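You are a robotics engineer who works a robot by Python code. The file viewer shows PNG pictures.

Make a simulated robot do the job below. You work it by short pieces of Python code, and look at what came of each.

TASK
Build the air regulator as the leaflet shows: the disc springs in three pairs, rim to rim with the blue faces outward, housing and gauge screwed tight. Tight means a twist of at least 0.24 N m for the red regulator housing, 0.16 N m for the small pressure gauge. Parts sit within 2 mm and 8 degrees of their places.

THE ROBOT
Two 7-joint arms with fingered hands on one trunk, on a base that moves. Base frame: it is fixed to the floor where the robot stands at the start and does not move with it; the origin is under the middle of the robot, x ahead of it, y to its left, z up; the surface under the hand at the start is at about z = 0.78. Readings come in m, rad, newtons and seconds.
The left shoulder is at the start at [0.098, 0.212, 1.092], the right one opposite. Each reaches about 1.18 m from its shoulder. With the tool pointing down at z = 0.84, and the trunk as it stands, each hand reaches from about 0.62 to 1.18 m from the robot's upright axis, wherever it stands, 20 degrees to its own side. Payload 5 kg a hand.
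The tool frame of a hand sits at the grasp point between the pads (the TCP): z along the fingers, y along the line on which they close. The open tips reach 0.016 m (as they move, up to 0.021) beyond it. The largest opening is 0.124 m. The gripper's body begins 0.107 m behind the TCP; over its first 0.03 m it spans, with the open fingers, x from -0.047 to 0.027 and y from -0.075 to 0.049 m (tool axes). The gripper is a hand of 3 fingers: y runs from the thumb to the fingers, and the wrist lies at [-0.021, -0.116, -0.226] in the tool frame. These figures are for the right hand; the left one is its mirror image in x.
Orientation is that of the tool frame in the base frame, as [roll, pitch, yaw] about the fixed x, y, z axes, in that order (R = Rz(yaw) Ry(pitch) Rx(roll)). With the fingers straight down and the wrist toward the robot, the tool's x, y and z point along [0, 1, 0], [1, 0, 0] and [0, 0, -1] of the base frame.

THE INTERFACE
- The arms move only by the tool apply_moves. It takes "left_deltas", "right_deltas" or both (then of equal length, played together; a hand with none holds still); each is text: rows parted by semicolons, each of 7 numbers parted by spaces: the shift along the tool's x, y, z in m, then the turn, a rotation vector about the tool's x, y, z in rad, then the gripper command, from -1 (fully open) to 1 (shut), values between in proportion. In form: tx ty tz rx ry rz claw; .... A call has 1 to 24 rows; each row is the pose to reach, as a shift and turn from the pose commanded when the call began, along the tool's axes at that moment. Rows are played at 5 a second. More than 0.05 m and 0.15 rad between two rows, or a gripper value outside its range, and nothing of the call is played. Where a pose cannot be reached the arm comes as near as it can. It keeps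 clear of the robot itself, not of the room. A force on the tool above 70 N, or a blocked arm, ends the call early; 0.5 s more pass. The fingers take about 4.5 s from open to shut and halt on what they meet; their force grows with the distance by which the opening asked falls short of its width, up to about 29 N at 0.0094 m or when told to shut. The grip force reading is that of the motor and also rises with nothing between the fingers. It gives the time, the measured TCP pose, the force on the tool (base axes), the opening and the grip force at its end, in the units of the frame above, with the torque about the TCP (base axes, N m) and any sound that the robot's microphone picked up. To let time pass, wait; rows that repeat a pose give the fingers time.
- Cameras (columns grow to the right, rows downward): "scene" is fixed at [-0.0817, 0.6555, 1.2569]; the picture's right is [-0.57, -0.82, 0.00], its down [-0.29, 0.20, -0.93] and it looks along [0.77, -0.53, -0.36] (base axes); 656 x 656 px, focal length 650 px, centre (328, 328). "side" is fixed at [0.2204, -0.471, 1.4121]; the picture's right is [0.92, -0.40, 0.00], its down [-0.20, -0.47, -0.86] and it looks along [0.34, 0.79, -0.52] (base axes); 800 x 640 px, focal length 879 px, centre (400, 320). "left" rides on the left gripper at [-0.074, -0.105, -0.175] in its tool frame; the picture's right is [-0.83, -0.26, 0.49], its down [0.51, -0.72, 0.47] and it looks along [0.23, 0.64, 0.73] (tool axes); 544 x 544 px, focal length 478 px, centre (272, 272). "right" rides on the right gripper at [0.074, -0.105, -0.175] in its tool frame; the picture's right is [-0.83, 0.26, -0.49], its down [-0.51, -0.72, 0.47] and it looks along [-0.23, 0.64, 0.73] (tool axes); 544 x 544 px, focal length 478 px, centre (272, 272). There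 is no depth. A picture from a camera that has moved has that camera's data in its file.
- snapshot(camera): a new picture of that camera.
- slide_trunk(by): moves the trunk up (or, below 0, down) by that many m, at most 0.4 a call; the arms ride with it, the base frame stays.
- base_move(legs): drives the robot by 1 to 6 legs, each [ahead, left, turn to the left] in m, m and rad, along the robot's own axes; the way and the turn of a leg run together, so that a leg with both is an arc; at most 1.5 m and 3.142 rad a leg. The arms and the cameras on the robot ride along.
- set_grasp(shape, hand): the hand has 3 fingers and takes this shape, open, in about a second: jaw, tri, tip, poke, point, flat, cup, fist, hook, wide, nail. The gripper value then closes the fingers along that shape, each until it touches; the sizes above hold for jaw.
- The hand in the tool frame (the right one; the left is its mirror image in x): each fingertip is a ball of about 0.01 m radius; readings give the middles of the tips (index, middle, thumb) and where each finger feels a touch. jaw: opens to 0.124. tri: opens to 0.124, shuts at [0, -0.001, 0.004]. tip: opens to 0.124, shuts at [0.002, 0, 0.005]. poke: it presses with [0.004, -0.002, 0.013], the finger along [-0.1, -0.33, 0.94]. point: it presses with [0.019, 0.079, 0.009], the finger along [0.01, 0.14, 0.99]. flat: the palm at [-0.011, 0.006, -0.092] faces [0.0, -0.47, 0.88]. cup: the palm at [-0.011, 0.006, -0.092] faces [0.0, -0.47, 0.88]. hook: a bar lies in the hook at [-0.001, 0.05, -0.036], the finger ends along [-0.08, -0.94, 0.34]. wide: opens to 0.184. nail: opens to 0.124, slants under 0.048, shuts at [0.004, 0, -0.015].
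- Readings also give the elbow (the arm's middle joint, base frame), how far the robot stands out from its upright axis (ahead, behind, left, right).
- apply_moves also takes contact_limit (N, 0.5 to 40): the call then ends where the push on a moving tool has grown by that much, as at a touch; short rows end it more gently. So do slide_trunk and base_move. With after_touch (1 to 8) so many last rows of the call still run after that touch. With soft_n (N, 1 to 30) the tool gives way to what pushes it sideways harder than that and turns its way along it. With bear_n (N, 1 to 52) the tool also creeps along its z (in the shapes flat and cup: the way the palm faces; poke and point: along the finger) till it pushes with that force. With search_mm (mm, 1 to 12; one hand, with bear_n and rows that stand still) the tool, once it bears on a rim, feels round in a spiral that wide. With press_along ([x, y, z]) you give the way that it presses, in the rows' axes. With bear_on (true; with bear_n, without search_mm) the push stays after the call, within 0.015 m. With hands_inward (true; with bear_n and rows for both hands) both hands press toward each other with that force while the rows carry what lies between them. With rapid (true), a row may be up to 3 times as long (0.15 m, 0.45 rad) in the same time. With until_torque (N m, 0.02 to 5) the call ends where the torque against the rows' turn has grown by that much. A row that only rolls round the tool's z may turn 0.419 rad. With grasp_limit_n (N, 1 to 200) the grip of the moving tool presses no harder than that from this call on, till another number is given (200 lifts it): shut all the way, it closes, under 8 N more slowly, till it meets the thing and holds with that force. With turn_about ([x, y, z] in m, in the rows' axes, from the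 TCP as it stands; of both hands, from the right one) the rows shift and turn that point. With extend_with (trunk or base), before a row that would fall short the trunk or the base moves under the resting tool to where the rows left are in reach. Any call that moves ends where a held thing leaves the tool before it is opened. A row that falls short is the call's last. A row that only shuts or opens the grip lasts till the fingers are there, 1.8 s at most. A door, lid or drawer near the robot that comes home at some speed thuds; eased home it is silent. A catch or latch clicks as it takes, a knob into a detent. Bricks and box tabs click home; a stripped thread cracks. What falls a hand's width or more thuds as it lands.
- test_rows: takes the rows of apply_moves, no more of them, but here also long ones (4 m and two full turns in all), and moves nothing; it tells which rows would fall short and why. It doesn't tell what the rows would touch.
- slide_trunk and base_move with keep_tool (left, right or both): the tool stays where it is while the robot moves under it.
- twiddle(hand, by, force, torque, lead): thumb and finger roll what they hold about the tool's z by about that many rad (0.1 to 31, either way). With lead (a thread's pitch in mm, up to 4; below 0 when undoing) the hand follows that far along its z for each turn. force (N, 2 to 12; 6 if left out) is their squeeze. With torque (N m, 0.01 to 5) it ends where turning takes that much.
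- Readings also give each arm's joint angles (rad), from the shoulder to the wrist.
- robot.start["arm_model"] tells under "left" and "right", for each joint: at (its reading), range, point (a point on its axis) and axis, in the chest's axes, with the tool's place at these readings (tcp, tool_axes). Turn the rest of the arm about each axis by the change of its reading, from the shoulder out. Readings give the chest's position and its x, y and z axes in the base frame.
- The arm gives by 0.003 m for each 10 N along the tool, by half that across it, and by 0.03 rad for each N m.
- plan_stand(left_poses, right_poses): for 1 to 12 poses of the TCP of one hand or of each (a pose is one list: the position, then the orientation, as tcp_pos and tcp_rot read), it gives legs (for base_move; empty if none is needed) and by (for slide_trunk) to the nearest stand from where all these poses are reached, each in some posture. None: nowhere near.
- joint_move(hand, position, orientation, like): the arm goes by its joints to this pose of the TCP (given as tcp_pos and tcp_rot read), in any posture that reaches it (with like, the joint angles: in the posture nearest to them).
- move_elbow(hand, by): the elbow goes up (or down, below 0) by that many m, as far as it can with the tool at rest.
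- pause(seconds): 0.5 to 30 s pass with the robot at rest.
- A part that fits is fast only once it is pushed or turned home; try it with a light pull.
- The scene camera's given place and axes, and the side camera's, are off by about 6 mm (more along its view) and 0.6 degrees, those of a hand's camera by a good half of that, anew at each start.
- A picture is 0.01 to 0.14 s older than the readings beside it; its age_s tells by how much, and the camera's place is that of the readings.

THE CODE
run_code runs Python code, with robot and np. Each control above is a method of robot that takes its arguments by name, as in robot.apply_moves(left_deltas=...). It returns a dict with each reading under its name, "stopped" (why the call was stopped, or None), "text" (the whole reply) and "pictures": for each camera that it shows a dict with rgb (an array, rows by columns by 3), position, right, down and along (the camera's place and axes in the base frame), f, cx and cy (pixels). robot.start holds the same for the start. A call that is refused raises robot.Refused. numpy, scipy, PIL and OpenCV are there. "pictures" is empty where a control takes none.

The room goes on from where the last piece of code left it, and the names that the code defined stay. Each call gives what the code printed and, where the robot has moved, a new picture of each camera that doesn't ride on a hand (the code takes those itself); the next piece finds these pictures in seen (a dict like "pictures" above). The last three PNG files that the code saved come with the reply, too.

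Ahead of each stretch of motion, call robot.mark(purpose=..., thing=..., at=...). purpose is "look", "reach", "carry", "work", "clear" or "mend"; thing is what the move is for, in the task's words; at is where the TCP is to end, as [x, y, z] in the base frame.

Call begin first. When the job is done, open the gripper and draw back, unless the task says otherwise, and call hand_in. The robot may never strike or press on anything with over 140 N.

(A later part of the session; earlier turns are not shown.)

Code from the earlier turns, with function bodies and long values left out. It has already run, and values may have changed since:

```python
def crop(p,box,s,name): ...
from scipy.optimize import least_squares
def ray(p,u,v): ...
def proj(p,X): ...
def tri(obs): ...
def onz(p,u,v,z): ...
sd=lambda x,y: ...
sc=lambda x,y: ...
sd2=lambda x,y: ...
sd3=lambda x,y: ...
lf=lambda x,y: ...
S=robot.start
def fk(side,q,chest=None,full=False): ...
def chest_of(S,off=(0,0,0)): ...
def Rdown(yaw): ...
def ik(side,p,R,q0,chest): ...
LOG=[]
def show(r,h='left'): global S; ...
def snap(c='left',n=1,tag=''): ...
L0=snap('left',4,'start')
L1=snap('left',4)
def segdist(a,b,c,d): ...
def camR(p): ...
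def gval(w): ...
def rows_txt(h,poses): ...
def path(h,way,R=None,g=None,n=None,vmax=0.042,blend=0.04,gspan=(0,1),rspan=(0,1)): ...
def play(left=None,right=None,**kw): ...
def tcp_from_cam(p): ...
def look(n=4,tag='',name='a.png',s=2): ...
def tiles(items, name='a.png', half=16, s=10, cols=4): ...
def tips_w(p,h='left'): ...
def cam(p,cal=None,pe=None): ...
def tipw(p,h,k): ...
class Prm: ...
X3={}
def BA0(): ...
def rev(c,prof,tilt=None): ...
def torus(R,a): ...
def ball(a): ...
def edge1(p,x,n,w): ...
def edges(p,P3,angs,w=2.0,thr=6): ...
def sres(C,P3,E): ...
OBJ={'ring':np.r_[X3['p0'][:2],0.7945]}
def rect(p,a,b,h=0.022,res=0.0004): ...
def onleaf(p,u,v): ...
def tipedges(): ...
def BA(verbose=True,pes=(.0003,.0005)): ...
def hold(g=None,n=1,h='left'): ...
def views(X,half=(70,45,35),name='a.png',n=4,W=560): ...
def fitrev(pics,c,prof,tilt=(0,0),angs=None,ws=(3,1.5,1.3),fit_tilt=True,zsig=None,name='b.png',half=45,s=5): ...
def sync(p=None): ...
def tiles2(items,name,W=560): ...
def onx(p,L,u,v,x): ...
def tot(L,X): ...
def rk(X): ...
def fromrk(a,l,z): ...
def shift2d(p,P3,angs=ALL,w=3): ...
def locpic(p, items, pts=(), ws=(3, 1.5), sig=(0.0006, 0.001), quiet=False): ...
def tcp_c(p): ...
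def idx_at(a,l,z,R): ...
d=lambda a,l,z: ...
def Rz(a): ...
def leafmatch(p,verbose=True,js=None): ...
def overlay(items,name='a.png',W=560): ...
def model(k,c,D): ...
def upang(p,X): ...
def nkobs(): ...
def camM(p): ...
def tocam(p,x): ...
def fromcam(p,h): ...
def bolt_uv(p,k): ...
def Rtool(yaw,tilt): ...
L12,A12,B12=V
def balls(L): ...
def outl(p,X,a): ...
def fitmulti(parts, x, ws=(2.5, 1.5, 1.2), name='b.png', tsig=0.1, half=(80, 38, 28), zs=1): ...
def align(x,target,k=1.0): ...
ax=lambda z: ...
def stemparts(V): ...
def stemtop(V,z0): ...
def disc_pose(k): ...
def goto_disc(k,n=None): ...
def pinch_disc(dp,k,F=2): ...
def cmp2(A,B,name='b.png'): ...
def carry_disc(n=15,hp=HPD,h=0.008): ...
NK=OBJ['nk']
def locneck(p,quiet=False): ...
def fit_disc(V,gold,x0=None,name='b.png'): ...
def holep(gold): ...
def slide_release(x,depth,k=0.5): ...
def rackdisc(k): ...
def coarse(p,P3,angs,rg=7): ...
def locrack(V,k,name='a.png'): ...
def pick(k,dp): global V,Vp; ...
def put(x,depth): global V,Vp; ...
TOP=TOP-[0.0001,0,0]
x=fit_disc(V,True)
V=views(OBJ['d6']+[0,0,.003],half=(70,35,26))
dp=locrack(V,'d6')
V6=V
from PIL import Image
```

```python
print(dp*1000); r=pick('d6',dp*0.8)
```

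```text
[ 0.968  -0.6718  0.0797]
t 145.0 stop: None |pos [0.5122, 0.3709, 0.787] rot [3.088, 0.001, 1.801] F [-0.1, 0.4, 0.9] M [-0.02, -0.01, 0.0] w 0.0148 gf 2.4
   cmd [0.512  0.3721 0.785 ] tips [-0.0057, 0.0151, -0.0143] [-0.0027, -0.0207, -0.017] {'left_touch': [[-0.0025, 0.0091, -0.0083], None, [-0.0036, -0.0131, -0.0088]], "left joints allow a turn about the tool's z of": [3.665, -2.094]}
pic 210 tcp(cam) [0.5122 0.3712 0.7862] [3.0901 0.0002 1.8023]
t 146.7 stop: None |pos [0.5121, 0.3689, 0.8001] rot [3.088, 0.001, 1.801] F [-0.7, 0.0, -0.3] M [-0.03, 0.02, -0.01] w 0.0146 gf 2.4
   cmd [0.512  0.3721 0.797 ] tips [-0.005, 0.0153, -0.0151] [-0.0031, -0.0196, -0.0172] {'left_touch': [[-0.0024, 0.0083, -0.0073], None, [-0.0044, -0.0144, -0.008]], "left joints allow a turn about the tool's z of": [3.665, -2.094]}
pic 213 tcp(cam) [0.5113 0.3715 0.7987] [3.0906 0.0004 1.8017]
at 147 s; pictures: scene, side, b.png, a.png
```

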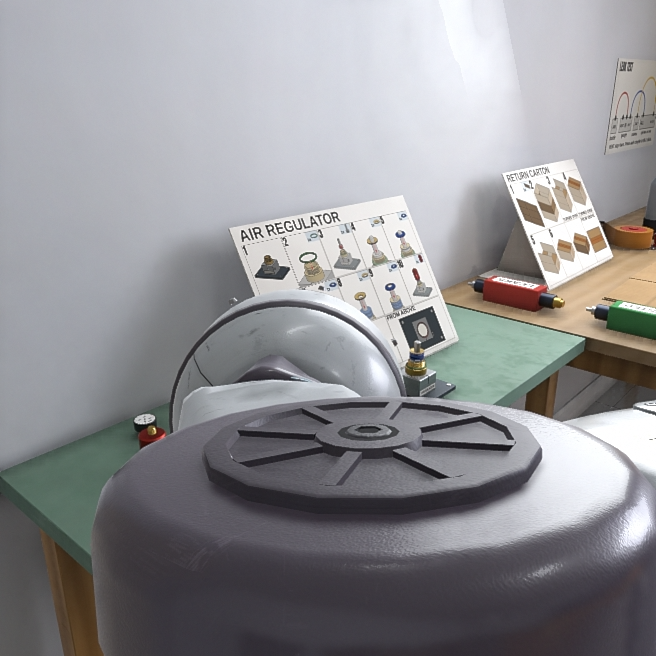

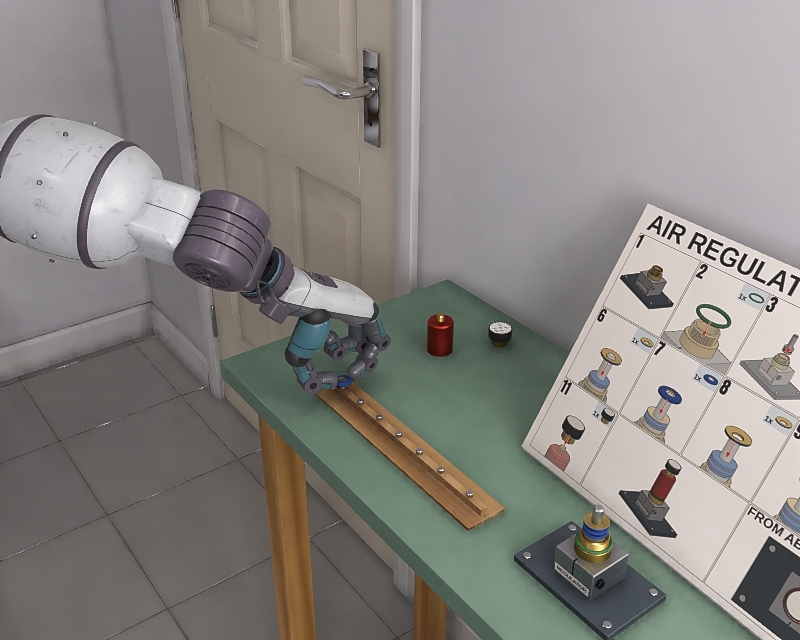

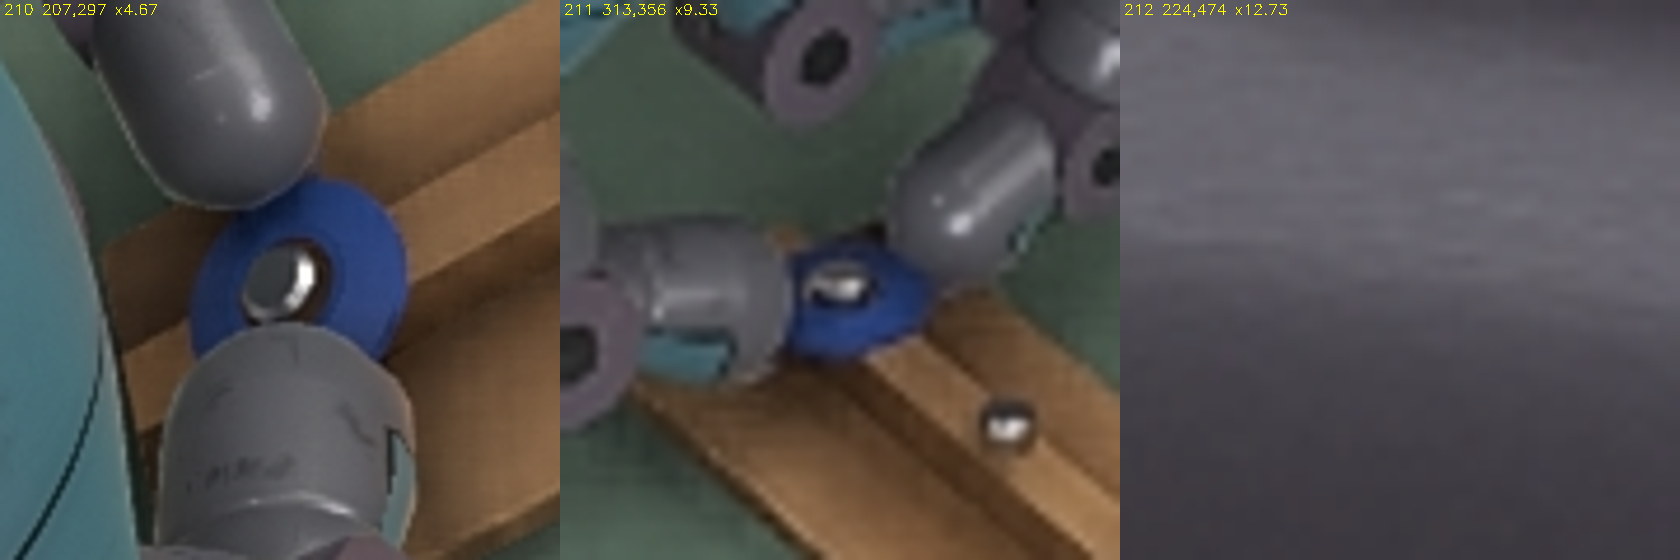

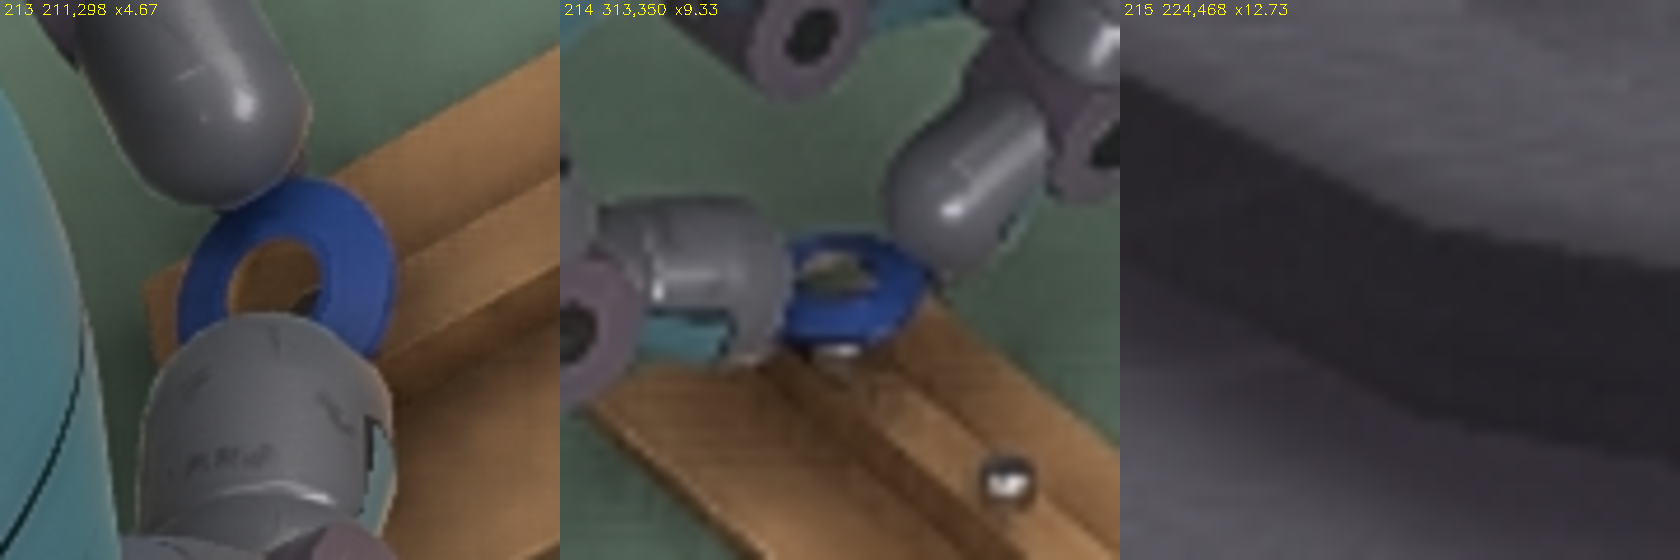

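```python
r=carry_disc(20,np.array([-0.004,-0.0026,-0.0075]),0.007); V=views(TOP,half=(60,30,22));locneck(V[0]);x=fit_disc(V,False)
```

```text
t 151.1 stop: None |pos [0.6263, 0.0058, 0.8715] rot [3.085, 0.001, 1.1] F [-0.7, 0.9, 0.1] M [0.01, 0.0, -0.01] w 0.0146 gf 2.9
   cmd [0.6259 0.006  0.8707] tips [-0.005, 0.0153, -0.0151] [-0.0031, -0.0196, -0.0172] {'left_touch': [[-0.0022, 0.0084, -0.0068], None, [-0.0047, -0.014, -0.0076]], "left joints allow a turn about the tool's z of": [1.571, -1.222]}
pic 216 tcp(cam) [0.6273 0.0059 0.8702] [3.0857 0.0003 1.1011]
pose corr 216 [ 0.0129  0.3647  0.5283 -1.3398  0.5853  1.3963] med 0.23
disc-top [-0.6948  0.4675  7.3904] tilt [-3.1238  0.24  ] in tool [-4.2723 -3.1582 -7.867 ] n [22, 18, 20, 24] med 0.28 err [ 1.3056  0.1621 -0.0648]
at 151 s; pictures: scene, side, a.png, b.png
```

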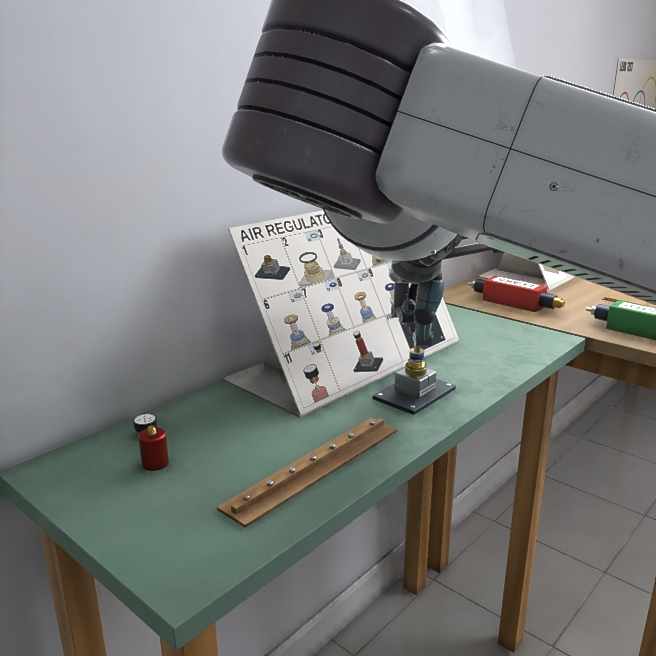

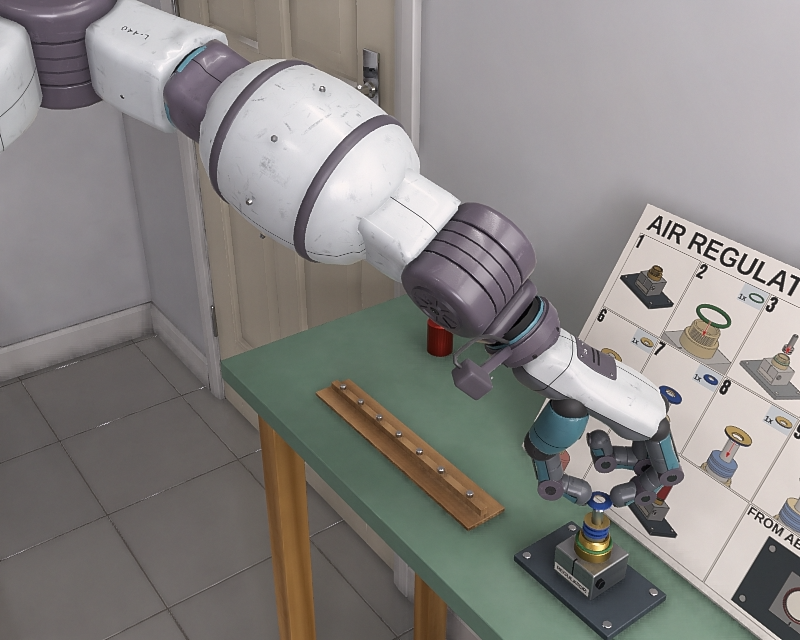

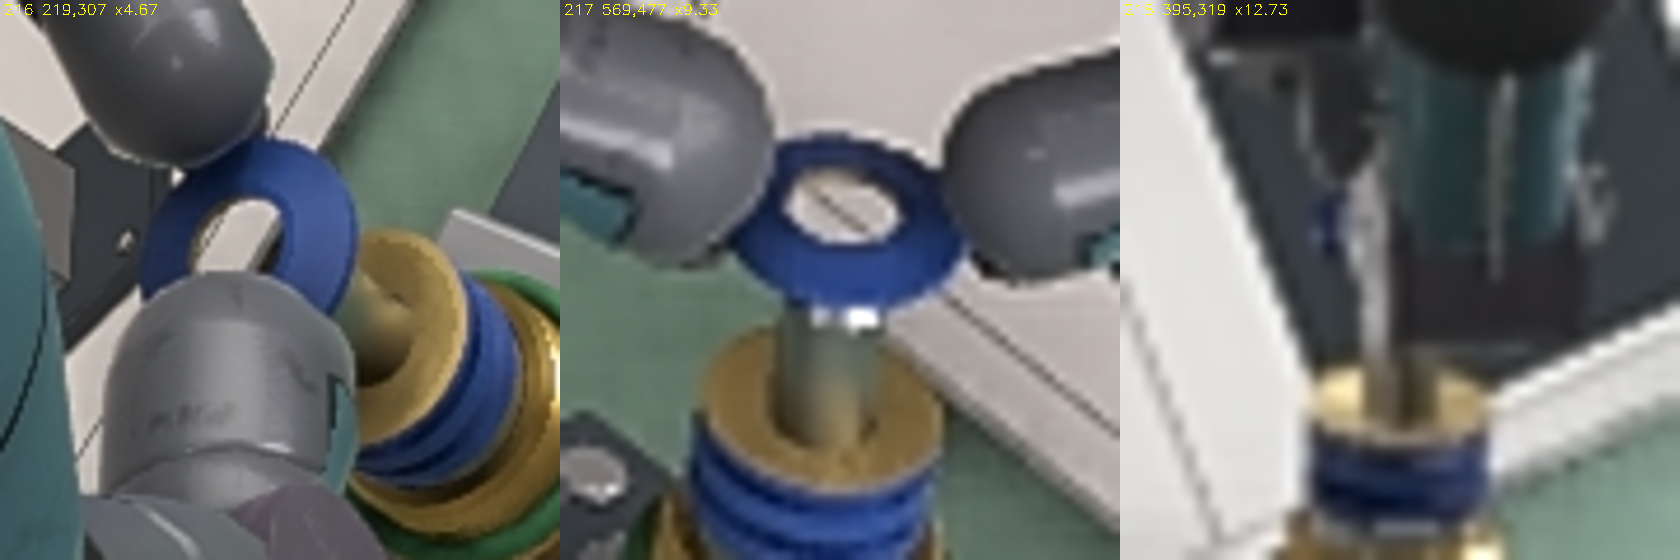

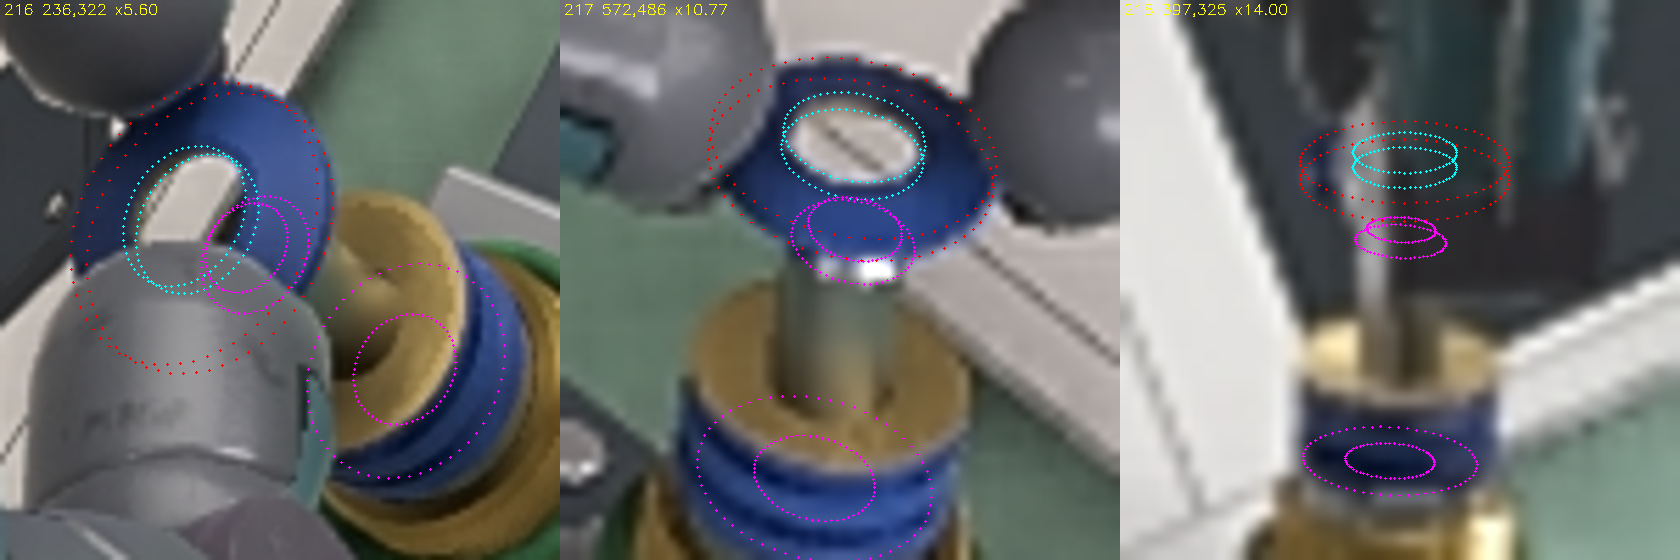

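```python
r=put(x,0.0093)
```

```text
t 152.5 stop: None |pos [0.6284, 0.0045, 0.8556] rot [3.082, 0.0, 1.102] F [-0.3, -0.3, -0.3] M [-0.03, -0.02, -0.02] w 0.0142 gf 2.2
   cmd [0.6266 0.0056 0.854 ] tips [-0.005, 0.0153, -0.0151] [-0.0031, -0.0196, -0.0172] {'left_touch': [[-0.0027, 0.008, -0.0073], None, [-0.0054, -0.0147, -0.0074]], "left joints allow a turn about the tool's z of": [1.571, -1.222]}
pic 219 tcp(cam) [0.6271 0.0055 0.8558] [ 3.0824 -0.0001  1.1018]
t 153.9 stop: None |pos [0.6283, 0.0045, 0.8557] rot [3.082, 0.0, 1.102] F [-0.2, -0.8, 0.5] M [0.01, 0.01, 0.03] w 0.0269 gf 0.0
   cmd [0.6266 0.0056 0.854 ] tips [-0.0039, 0.0242, -0.014] [-0.0032, -0.0257, -0.0166] {'left_mean force': [-0.32, -0.02, -0.13], 'right_mean force': [0.02, -0.04, -0.02], "left joints allow a turn about the tool's z of": [1.571, -1.222]}
pic 222 tcp(cam) [0.627  0.0055 0.856 ] [ 3.0824 -0.0004  1.1018]
at 154 s; pictures: scene, side, b.png, a.png
```

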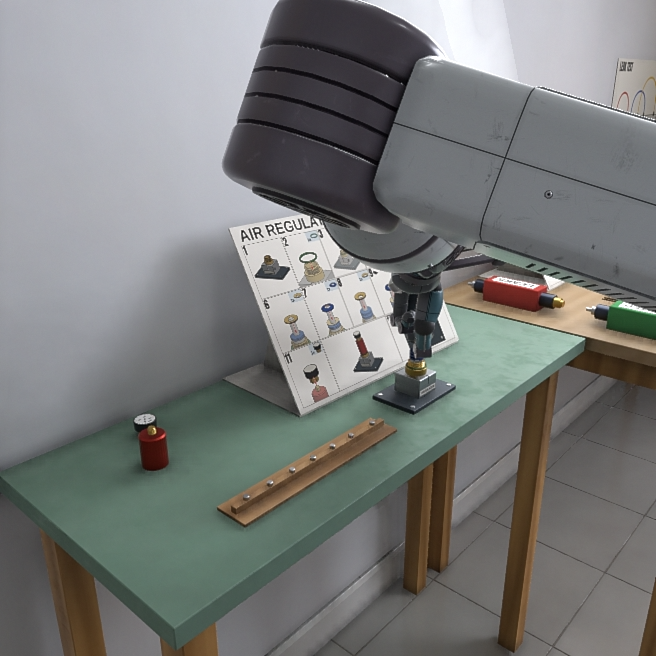

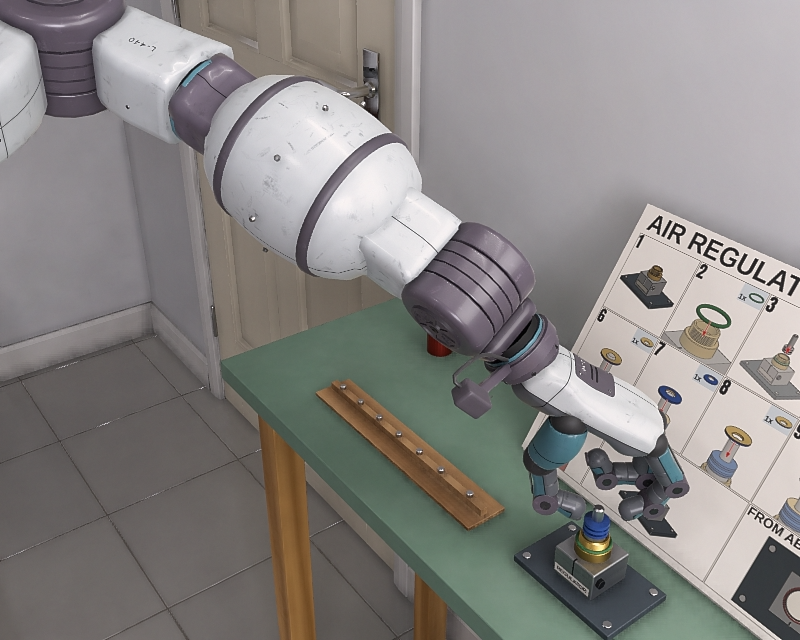

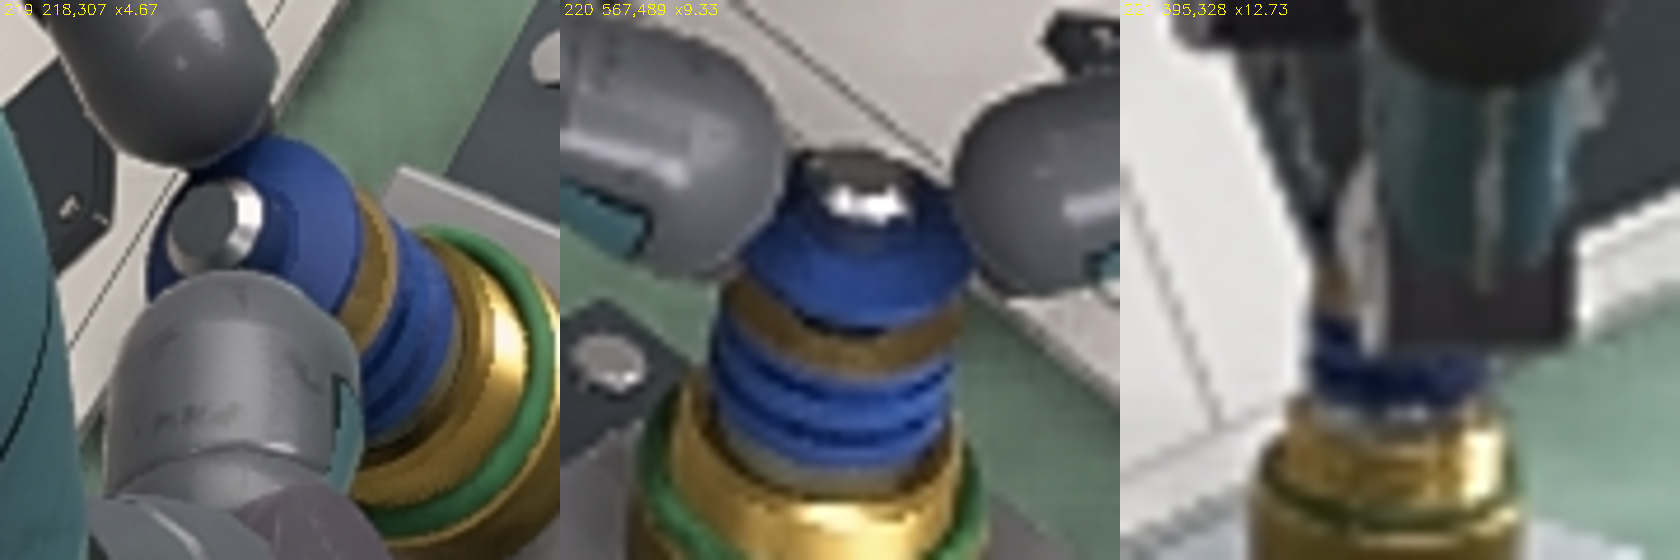

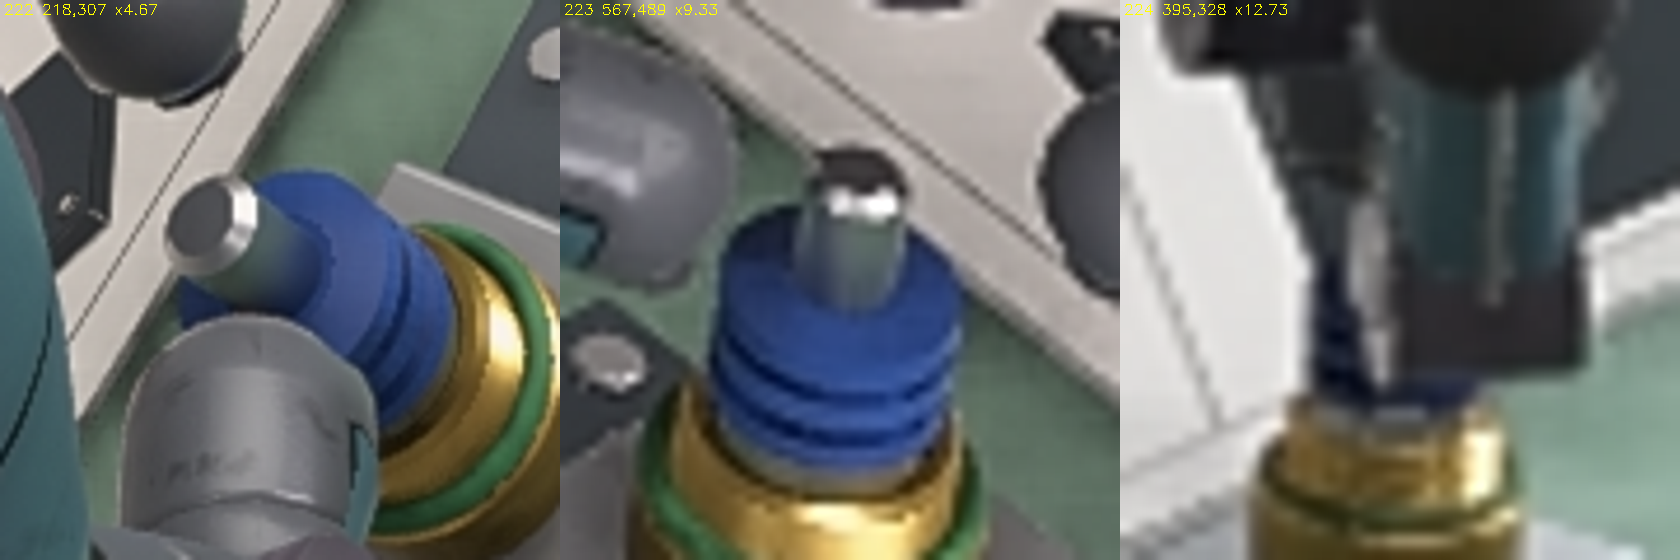

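```python
import inspect
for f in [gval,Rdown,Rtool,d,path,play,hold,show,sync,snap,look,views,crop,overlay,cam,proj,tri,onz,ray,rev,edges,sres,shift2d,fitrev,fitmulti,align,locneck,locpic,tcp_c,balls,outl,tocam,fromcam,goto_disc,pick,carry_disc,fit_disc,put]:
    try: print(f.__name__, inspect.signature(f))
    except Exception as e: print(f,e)
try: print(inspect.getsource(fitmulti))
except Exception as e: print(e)
SDh=snap('side'); SCh=snap('scene')
def mont(items,name='a.png',size=560):
    ims=[]
    for p,X,h in items:
        u=proj(p,X); u=np.ravel(u)
        box=(u[0]-h,u[1]-h,u[0]+h,u[1]+h)
        ims.append(np.array(Image.fromarray(p['rgb']).transform((size,size),Image.EXTENT,box,Image.BICUBIC)))
    Image.fromarray(np.hstack(ims)).save(name)
Xh=X3['nipple']-[0,0,0.027]; Xg=X3['gauge']-[0,0,0.012]
mont([(V6[0],Xh,55),(SDh,Xh,30),(SCh,Xh,32)],'a.png')
mont([(V6[0],Xg,35),(SDh,Xg,20),(SCh,Xg,20)],'b.png')
mont([(L0,Xh,70),(L1,Xh,70),(L12,Xh,100)],'c.png')
print(X3['nipple'],X3['gauge'],S.keys())
```

```text
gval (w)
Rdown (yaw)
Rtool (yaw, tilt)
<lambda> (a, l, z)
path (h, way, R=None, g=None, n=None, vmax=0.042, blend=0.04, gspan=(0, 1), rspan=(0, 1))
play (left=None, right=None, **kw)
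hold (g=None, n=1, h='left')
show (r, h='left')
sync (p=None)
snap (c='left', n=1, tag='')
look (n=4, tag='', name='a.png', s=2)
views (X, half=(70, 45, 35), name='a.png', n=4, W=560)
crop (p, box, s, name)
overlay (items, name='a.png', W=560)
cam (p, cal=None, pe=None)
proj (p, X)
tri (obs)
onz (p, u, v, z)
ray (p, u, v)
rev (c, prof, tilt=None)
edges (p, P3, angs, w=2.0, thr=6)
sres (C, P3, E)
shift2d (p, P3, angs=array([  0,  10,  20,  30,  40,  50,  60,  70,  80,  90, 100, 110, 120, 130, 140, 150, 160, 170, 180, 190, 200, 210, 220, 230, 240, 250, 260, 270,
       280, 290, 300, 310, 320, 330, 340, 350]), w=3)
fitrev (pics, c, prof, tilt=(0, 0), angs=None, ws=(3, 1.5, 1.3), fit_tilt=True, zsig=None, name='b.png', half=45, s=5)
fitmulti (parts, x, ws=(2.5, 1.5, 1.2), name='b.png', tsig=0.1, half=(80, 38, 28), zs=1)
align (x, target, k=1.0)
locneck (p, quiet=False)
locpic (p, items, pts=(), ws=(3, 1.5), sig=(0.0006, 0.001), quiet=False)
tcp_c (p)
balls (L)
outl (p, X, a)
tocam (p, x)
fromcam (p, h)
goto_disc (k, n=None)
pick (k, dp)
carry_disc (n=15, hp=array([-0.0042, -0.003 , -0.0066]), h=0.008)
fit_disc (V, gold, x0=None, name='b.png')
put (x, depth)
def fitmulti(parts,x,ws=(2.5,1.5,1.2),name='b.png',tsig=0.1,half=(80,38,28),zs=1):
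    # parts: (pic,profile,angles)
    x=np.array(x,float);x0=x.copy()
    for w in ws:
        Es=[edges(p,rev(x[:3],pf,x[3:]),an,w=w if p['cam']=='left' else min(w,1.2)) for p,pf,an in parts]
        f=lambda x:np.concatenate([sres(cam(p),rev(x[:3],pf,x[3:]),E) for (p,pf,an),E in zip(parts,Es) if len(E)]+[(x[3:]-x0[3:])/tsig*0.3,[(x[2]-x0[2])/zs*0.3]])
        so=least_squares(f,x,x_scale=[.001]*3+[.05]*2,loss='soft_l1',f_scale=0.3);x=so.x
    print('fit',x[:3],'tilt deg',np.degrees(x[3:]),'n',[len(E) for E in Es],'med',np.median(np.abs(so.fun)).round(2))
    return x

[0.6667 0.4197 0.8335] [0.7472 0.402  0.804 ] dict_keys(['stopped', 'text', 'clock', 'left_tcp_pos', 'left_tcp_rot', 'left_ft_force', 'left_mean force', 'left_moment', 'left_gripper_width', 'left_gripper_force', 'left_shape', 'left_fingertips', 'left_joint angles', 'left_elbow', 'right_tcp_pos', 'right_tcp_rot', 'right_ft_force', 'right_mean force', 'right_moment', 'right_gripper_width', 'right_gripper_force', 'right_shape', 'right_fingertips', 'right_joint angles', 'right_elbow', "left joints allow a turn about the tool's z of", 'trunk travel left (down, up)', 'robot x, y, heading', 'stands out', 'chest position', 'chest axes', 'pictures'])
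at 154 s; pictures: a.png, b.png, c.png
```

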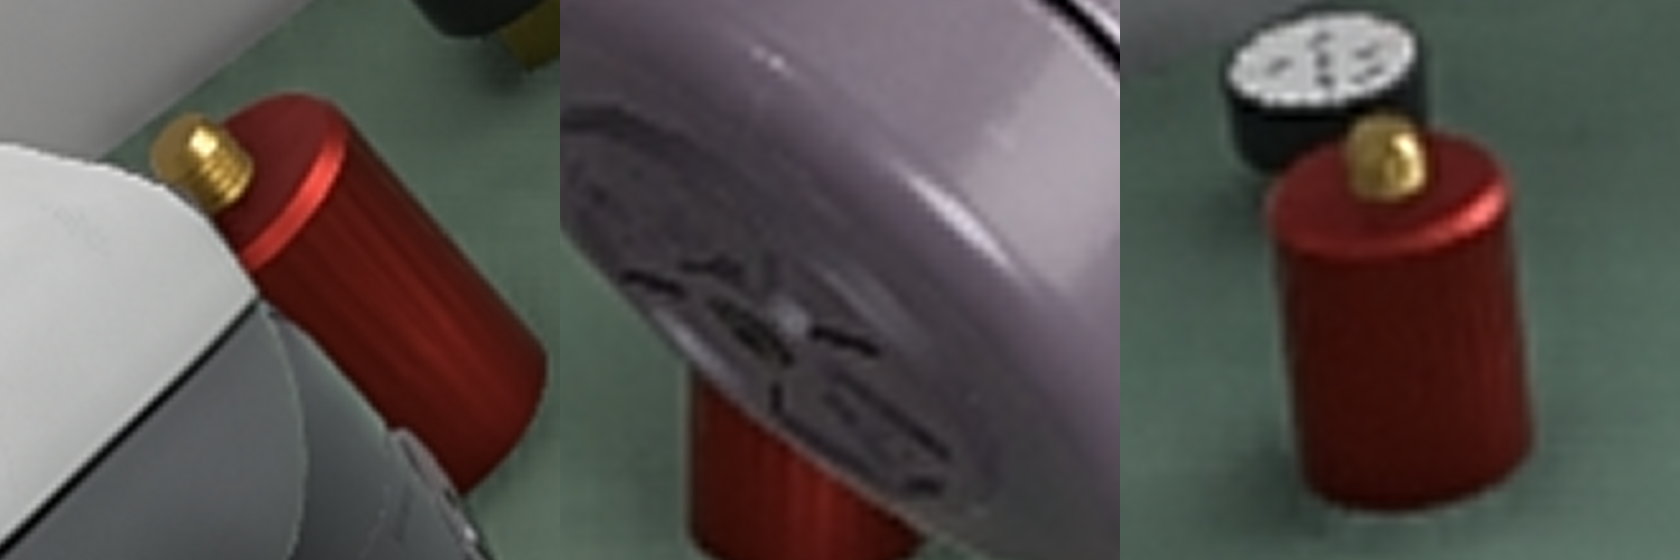

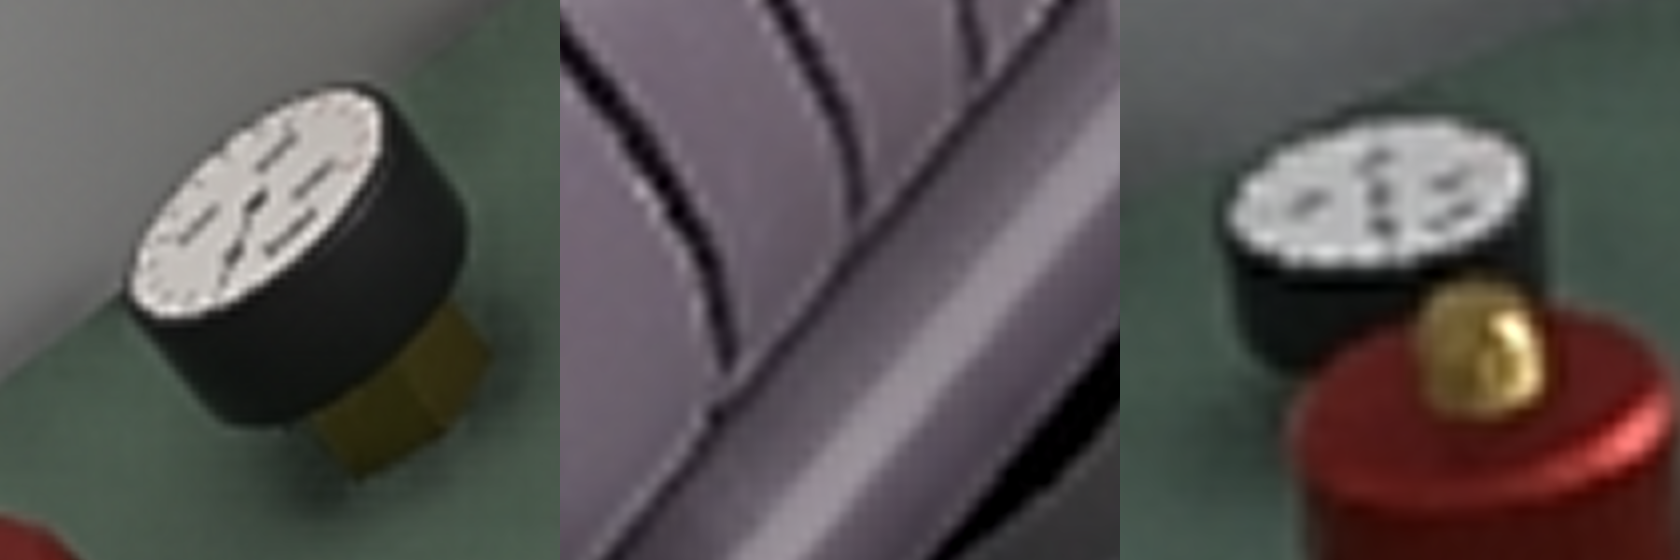

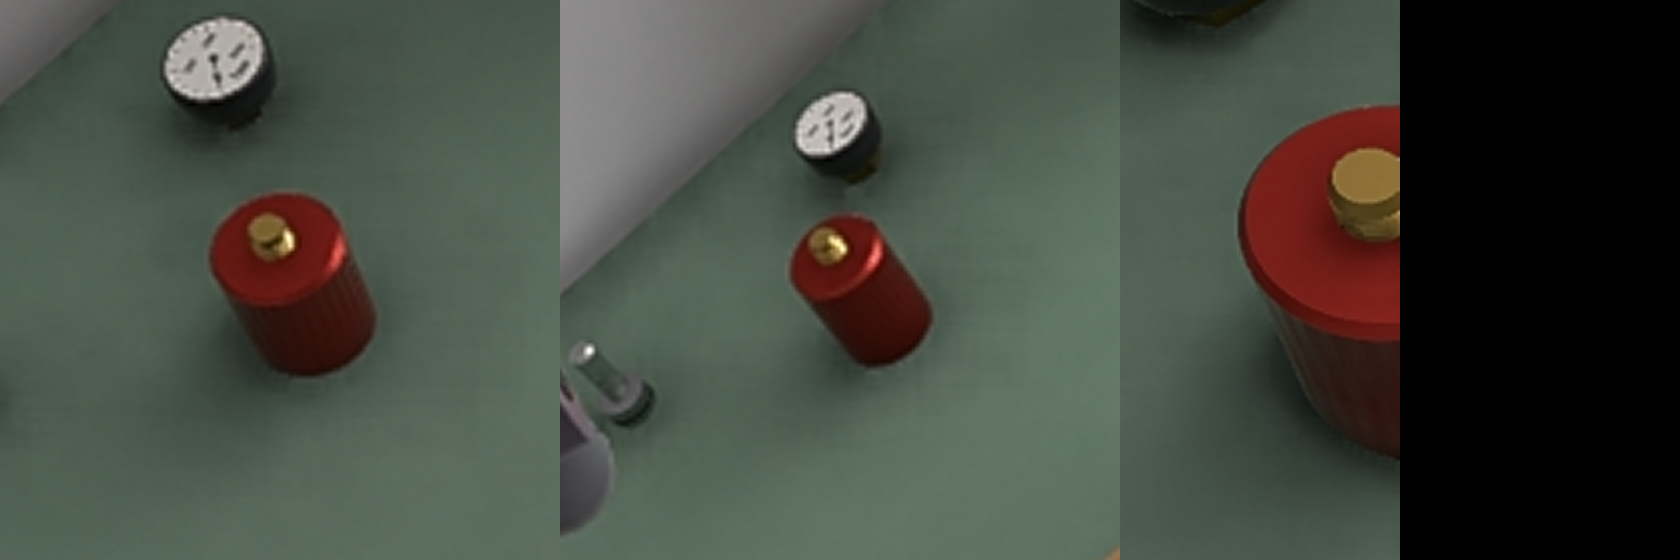

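```python
def hprof(q): # q: r,h,nip h ; origin at bottom centre
    r,h,nh=q
    return [(r,0),(r,h-0.0015),(r-0.0015,h)],[(0.005,h),(0.005,h+nh-0.0015),(0.0038,h+nh)]
HB=np.array([0.6667,0.4197,0.779]);q=[0.0172,0.046,0.0085]
def gprof(q):
    r,h1,h2=q
    return [(r,h1),(r,h2)],[(0.0095,0),(0.0095,h1)]
GB=np.array([0.7472,0.402,0.779]);qg=[0.016,0.011,0.025]
a,b=hprof(q);ga,gb=gprof(qg)
overlay([(p,HB+[0,0,.027],hf,[rev(HB,a),rev(HB,b)]) for p,hf in [(V6[0],55),(V6[1],28),(SCh,28),(L0,32),(L1,28),(L12,90)]],'a.png')
overlay([(p,GB+[0,0,.012],hf,[rev(GB,ga),rev(GB,gb)]) for p,hf in [(V6[0],35),(V6[1],20),(SCh,20),(L0,20),(L1,20),(L12,60)]],'b.png')
```

```text
at 154 s; pictures: a.png, b.png
```

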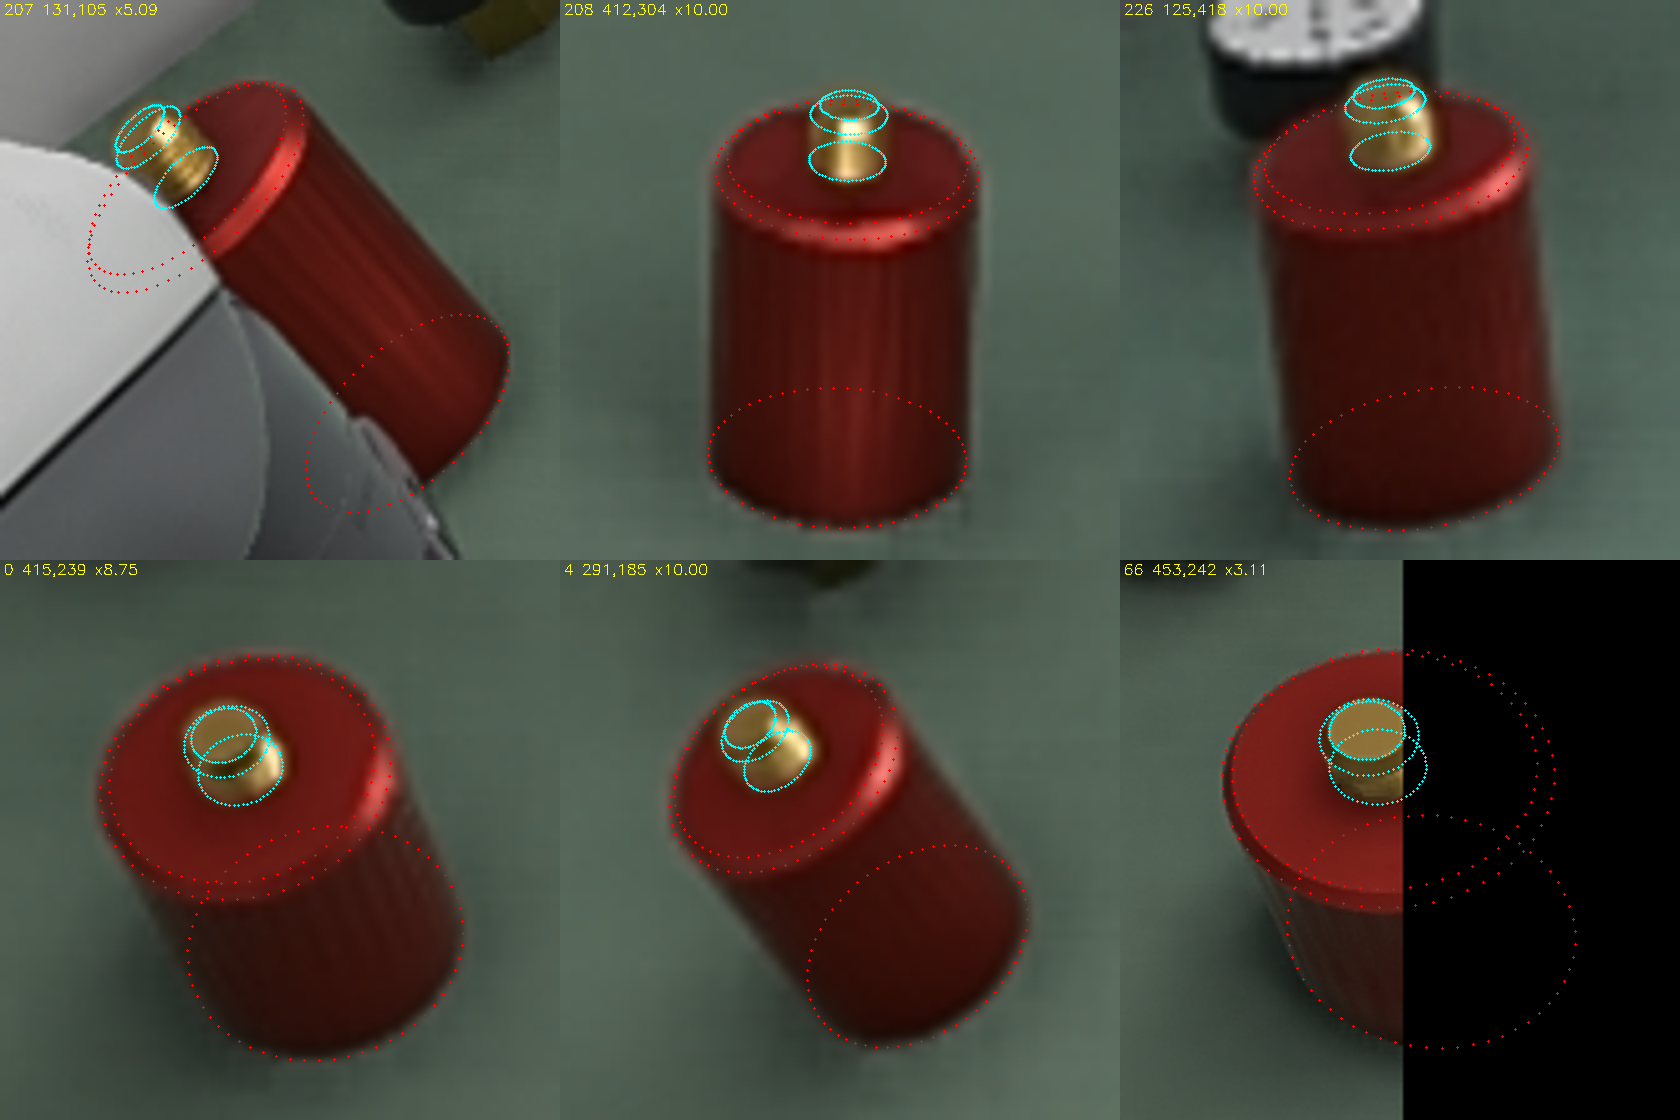

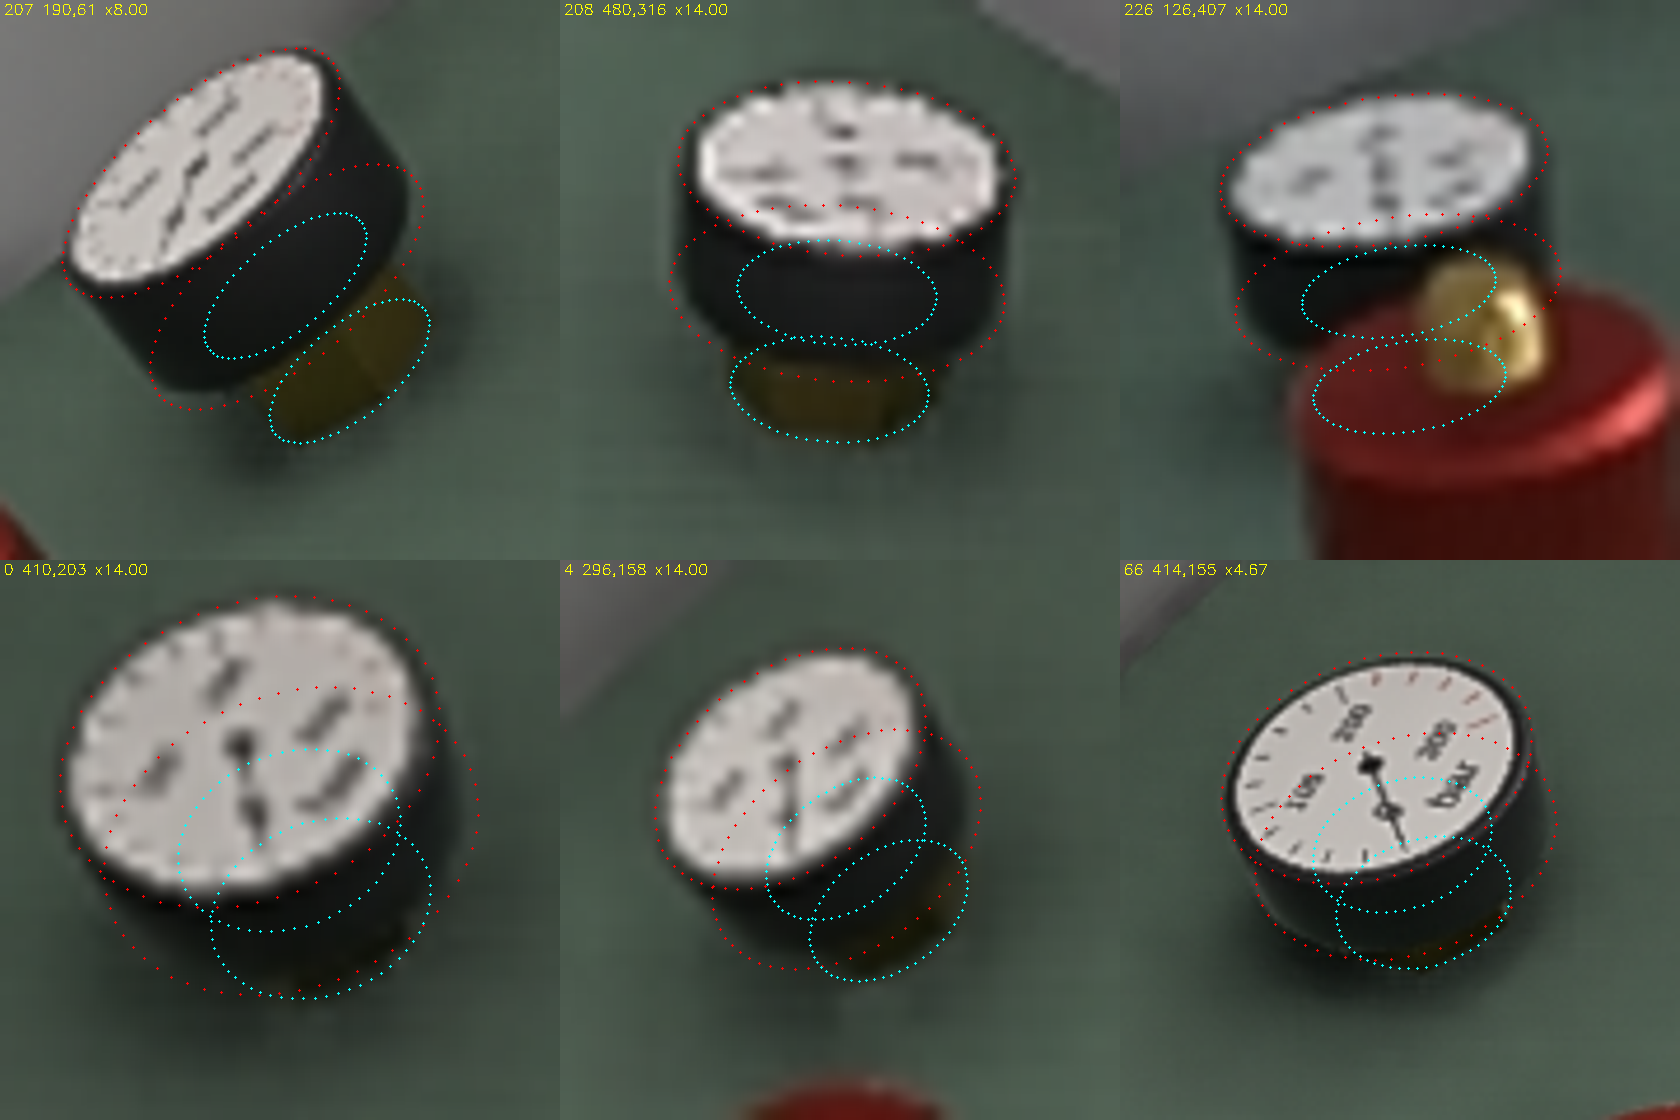

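```python
def upang(p,X):
    a=proj(cam(p),X+[0,0,0.01])-proj(cam(p),X);return np.degrees(np.arctan2(a[1],a[0]))
def rel(p,X,*rs): return np.concatenate([upang(p,X)+np.arange(a,b+1,s) for a,b,s in rs])
z=np.r_[HB,0.0172,0.046]
pp=[(V6[0],rel(V6[0],HB,(20,180,6))),(V6[1],rel(V6[1],HB,(20,340,8))),(SCh,rel(SCh,HB,(25,270,8))),(L0,rel(L0,HB,(0,355,10))),(L1,rel(L1,HB,(25,335,10))),(L12,rel(L12,HB,(200,355,8)))]
hp_=lambda z:rev(z[:3],[(z[3],0),(z[3],z[4]-0.002),(z[3]-0.0015,z[4])])
for w in (2,1.3,1.2):
    Es=[edges(p,hp_(z),an,w=w) for p,an in pp]
    so=least_squares(lambda z:np.concatenate([sres(cam(p),hp_(z),E)*(0.4 if p is L12 else 1) for (p,an),E in zip(pp,Es)]),z,x_scale=.001,loss='soft_l1',f_scale=.3);z=so.x
    print(z*1000,np.median(abs(so.fun)))
ZH=z
z=np.r_[GB[:2],0.0155,0.0125,0.025]
pp=[(V6[0],rel(V6[0],GB,(-155,155,6))),(V6[1],rel(V6[1],GB,(80,140,8),(-140,-80,8))),(SCh,rel(SCh,GB,(70,95,8),(-130,-80,8))),(L0,rel(L0,GB,(80,140,8),(-140,-80,8))),(L1,rel(L1,GB,(80,140,8),(-140,-80,8))),(L12,rel(L12,GB,(-100,140,8)))]
gp_=lambda z:rev(np.r_[z[:2],ZH[2]],[(z[2],z[3]),(z[2],z[4])])
for w in (1.3,1.0,1.0):
    Es=[edges(p,gp_(z),an,w=w,thr=3) for p,an in pp]
    so=least_squares(lambda z:np.concatenate([sres(cam(p),gp_(z),E)*(0.4 if p is L12 else 1) for (p,an),E in zip(pp,Es)]),z,x_scale=.001,loss='soft_l1',f_scale=.3);z=so.x
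    print(z*1000,np.median(abs(so.fun)))
ZG=z
overlay([(p,GB+[0,0,.012],hf,[gp_(z),rev(GB,gb)]) for p,hf in [(V6[0],35),(V6[1],20),(SCh,20),(L0,20),(L1,20),(L12,60)]],'b.png')
for l in LOG:
    if l.get('left_shape')=='tip': print(l['clock'],l['left_gripper_width'],l['left_gripper_force'],l['left_fingertips'],l.get('left_touch'))
```

```text
[666.9461 419.7198 779.0063  17.1094  45.78  ] 0.11983100871634633
[666.934  419.7138 779.0324  17.1164  45.7633] 0.10223966466876178
[666.9305 419.7117 779.0314  17.1181  45.7733] 0.10342369834046394
[747.2874 401.8915  14.974   11.9393  24.9919] 0.20526459709696532
[747.4002 401.9826  14.6666  11.4492  25.0676] 0.21917702829699692
[747.3519 402.0151  14.4763  11.239   25.2407] 0.19901512220509687
3.2 0.1162 0.1 [[0.0006, 0.0708, 0.0027], [0.0136, -0.0042, -0.0552], [-0.0001, -0.0716, 0.0017]] None
10.9 0.0551 0.0 [[0.0003, 0.0357, 0.005], [0.0127, -0.0039, -0.0561], [-0.0004, -0.0379, 0.0038]] None
13.0 0.0477 0.0 [[-0.0007, 0.0333, 0.0053], [0.0127, -0.0039, -0.0561], [0.0003, -0.0344, 0.0039]] None
14.4 0.041 0.1 [[-0.0016, 0.031, 0.0049], [0.0127, -0.0039, -0.0561], [-0.0001, -0.0321, 0.0042]] None
15.7 0.0255 3.7 [[-0.002, 0.0226, 0.0055], [0.0124, -0.0037, -0.0639], [0.0002, -0.0257, 0.0041]] [[-0.0006, 0.0165, 0.0051], None, [-0.0007, -0.018, 0.0057]]
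17.0 0.0151 0.0 [[-0.0027, 0.0161, 0.0048], [0.013, -0.0042, -0.0569], [-0.0001, -0.0201, 0.0044]] None
at 154 s; pictures: b.png
```

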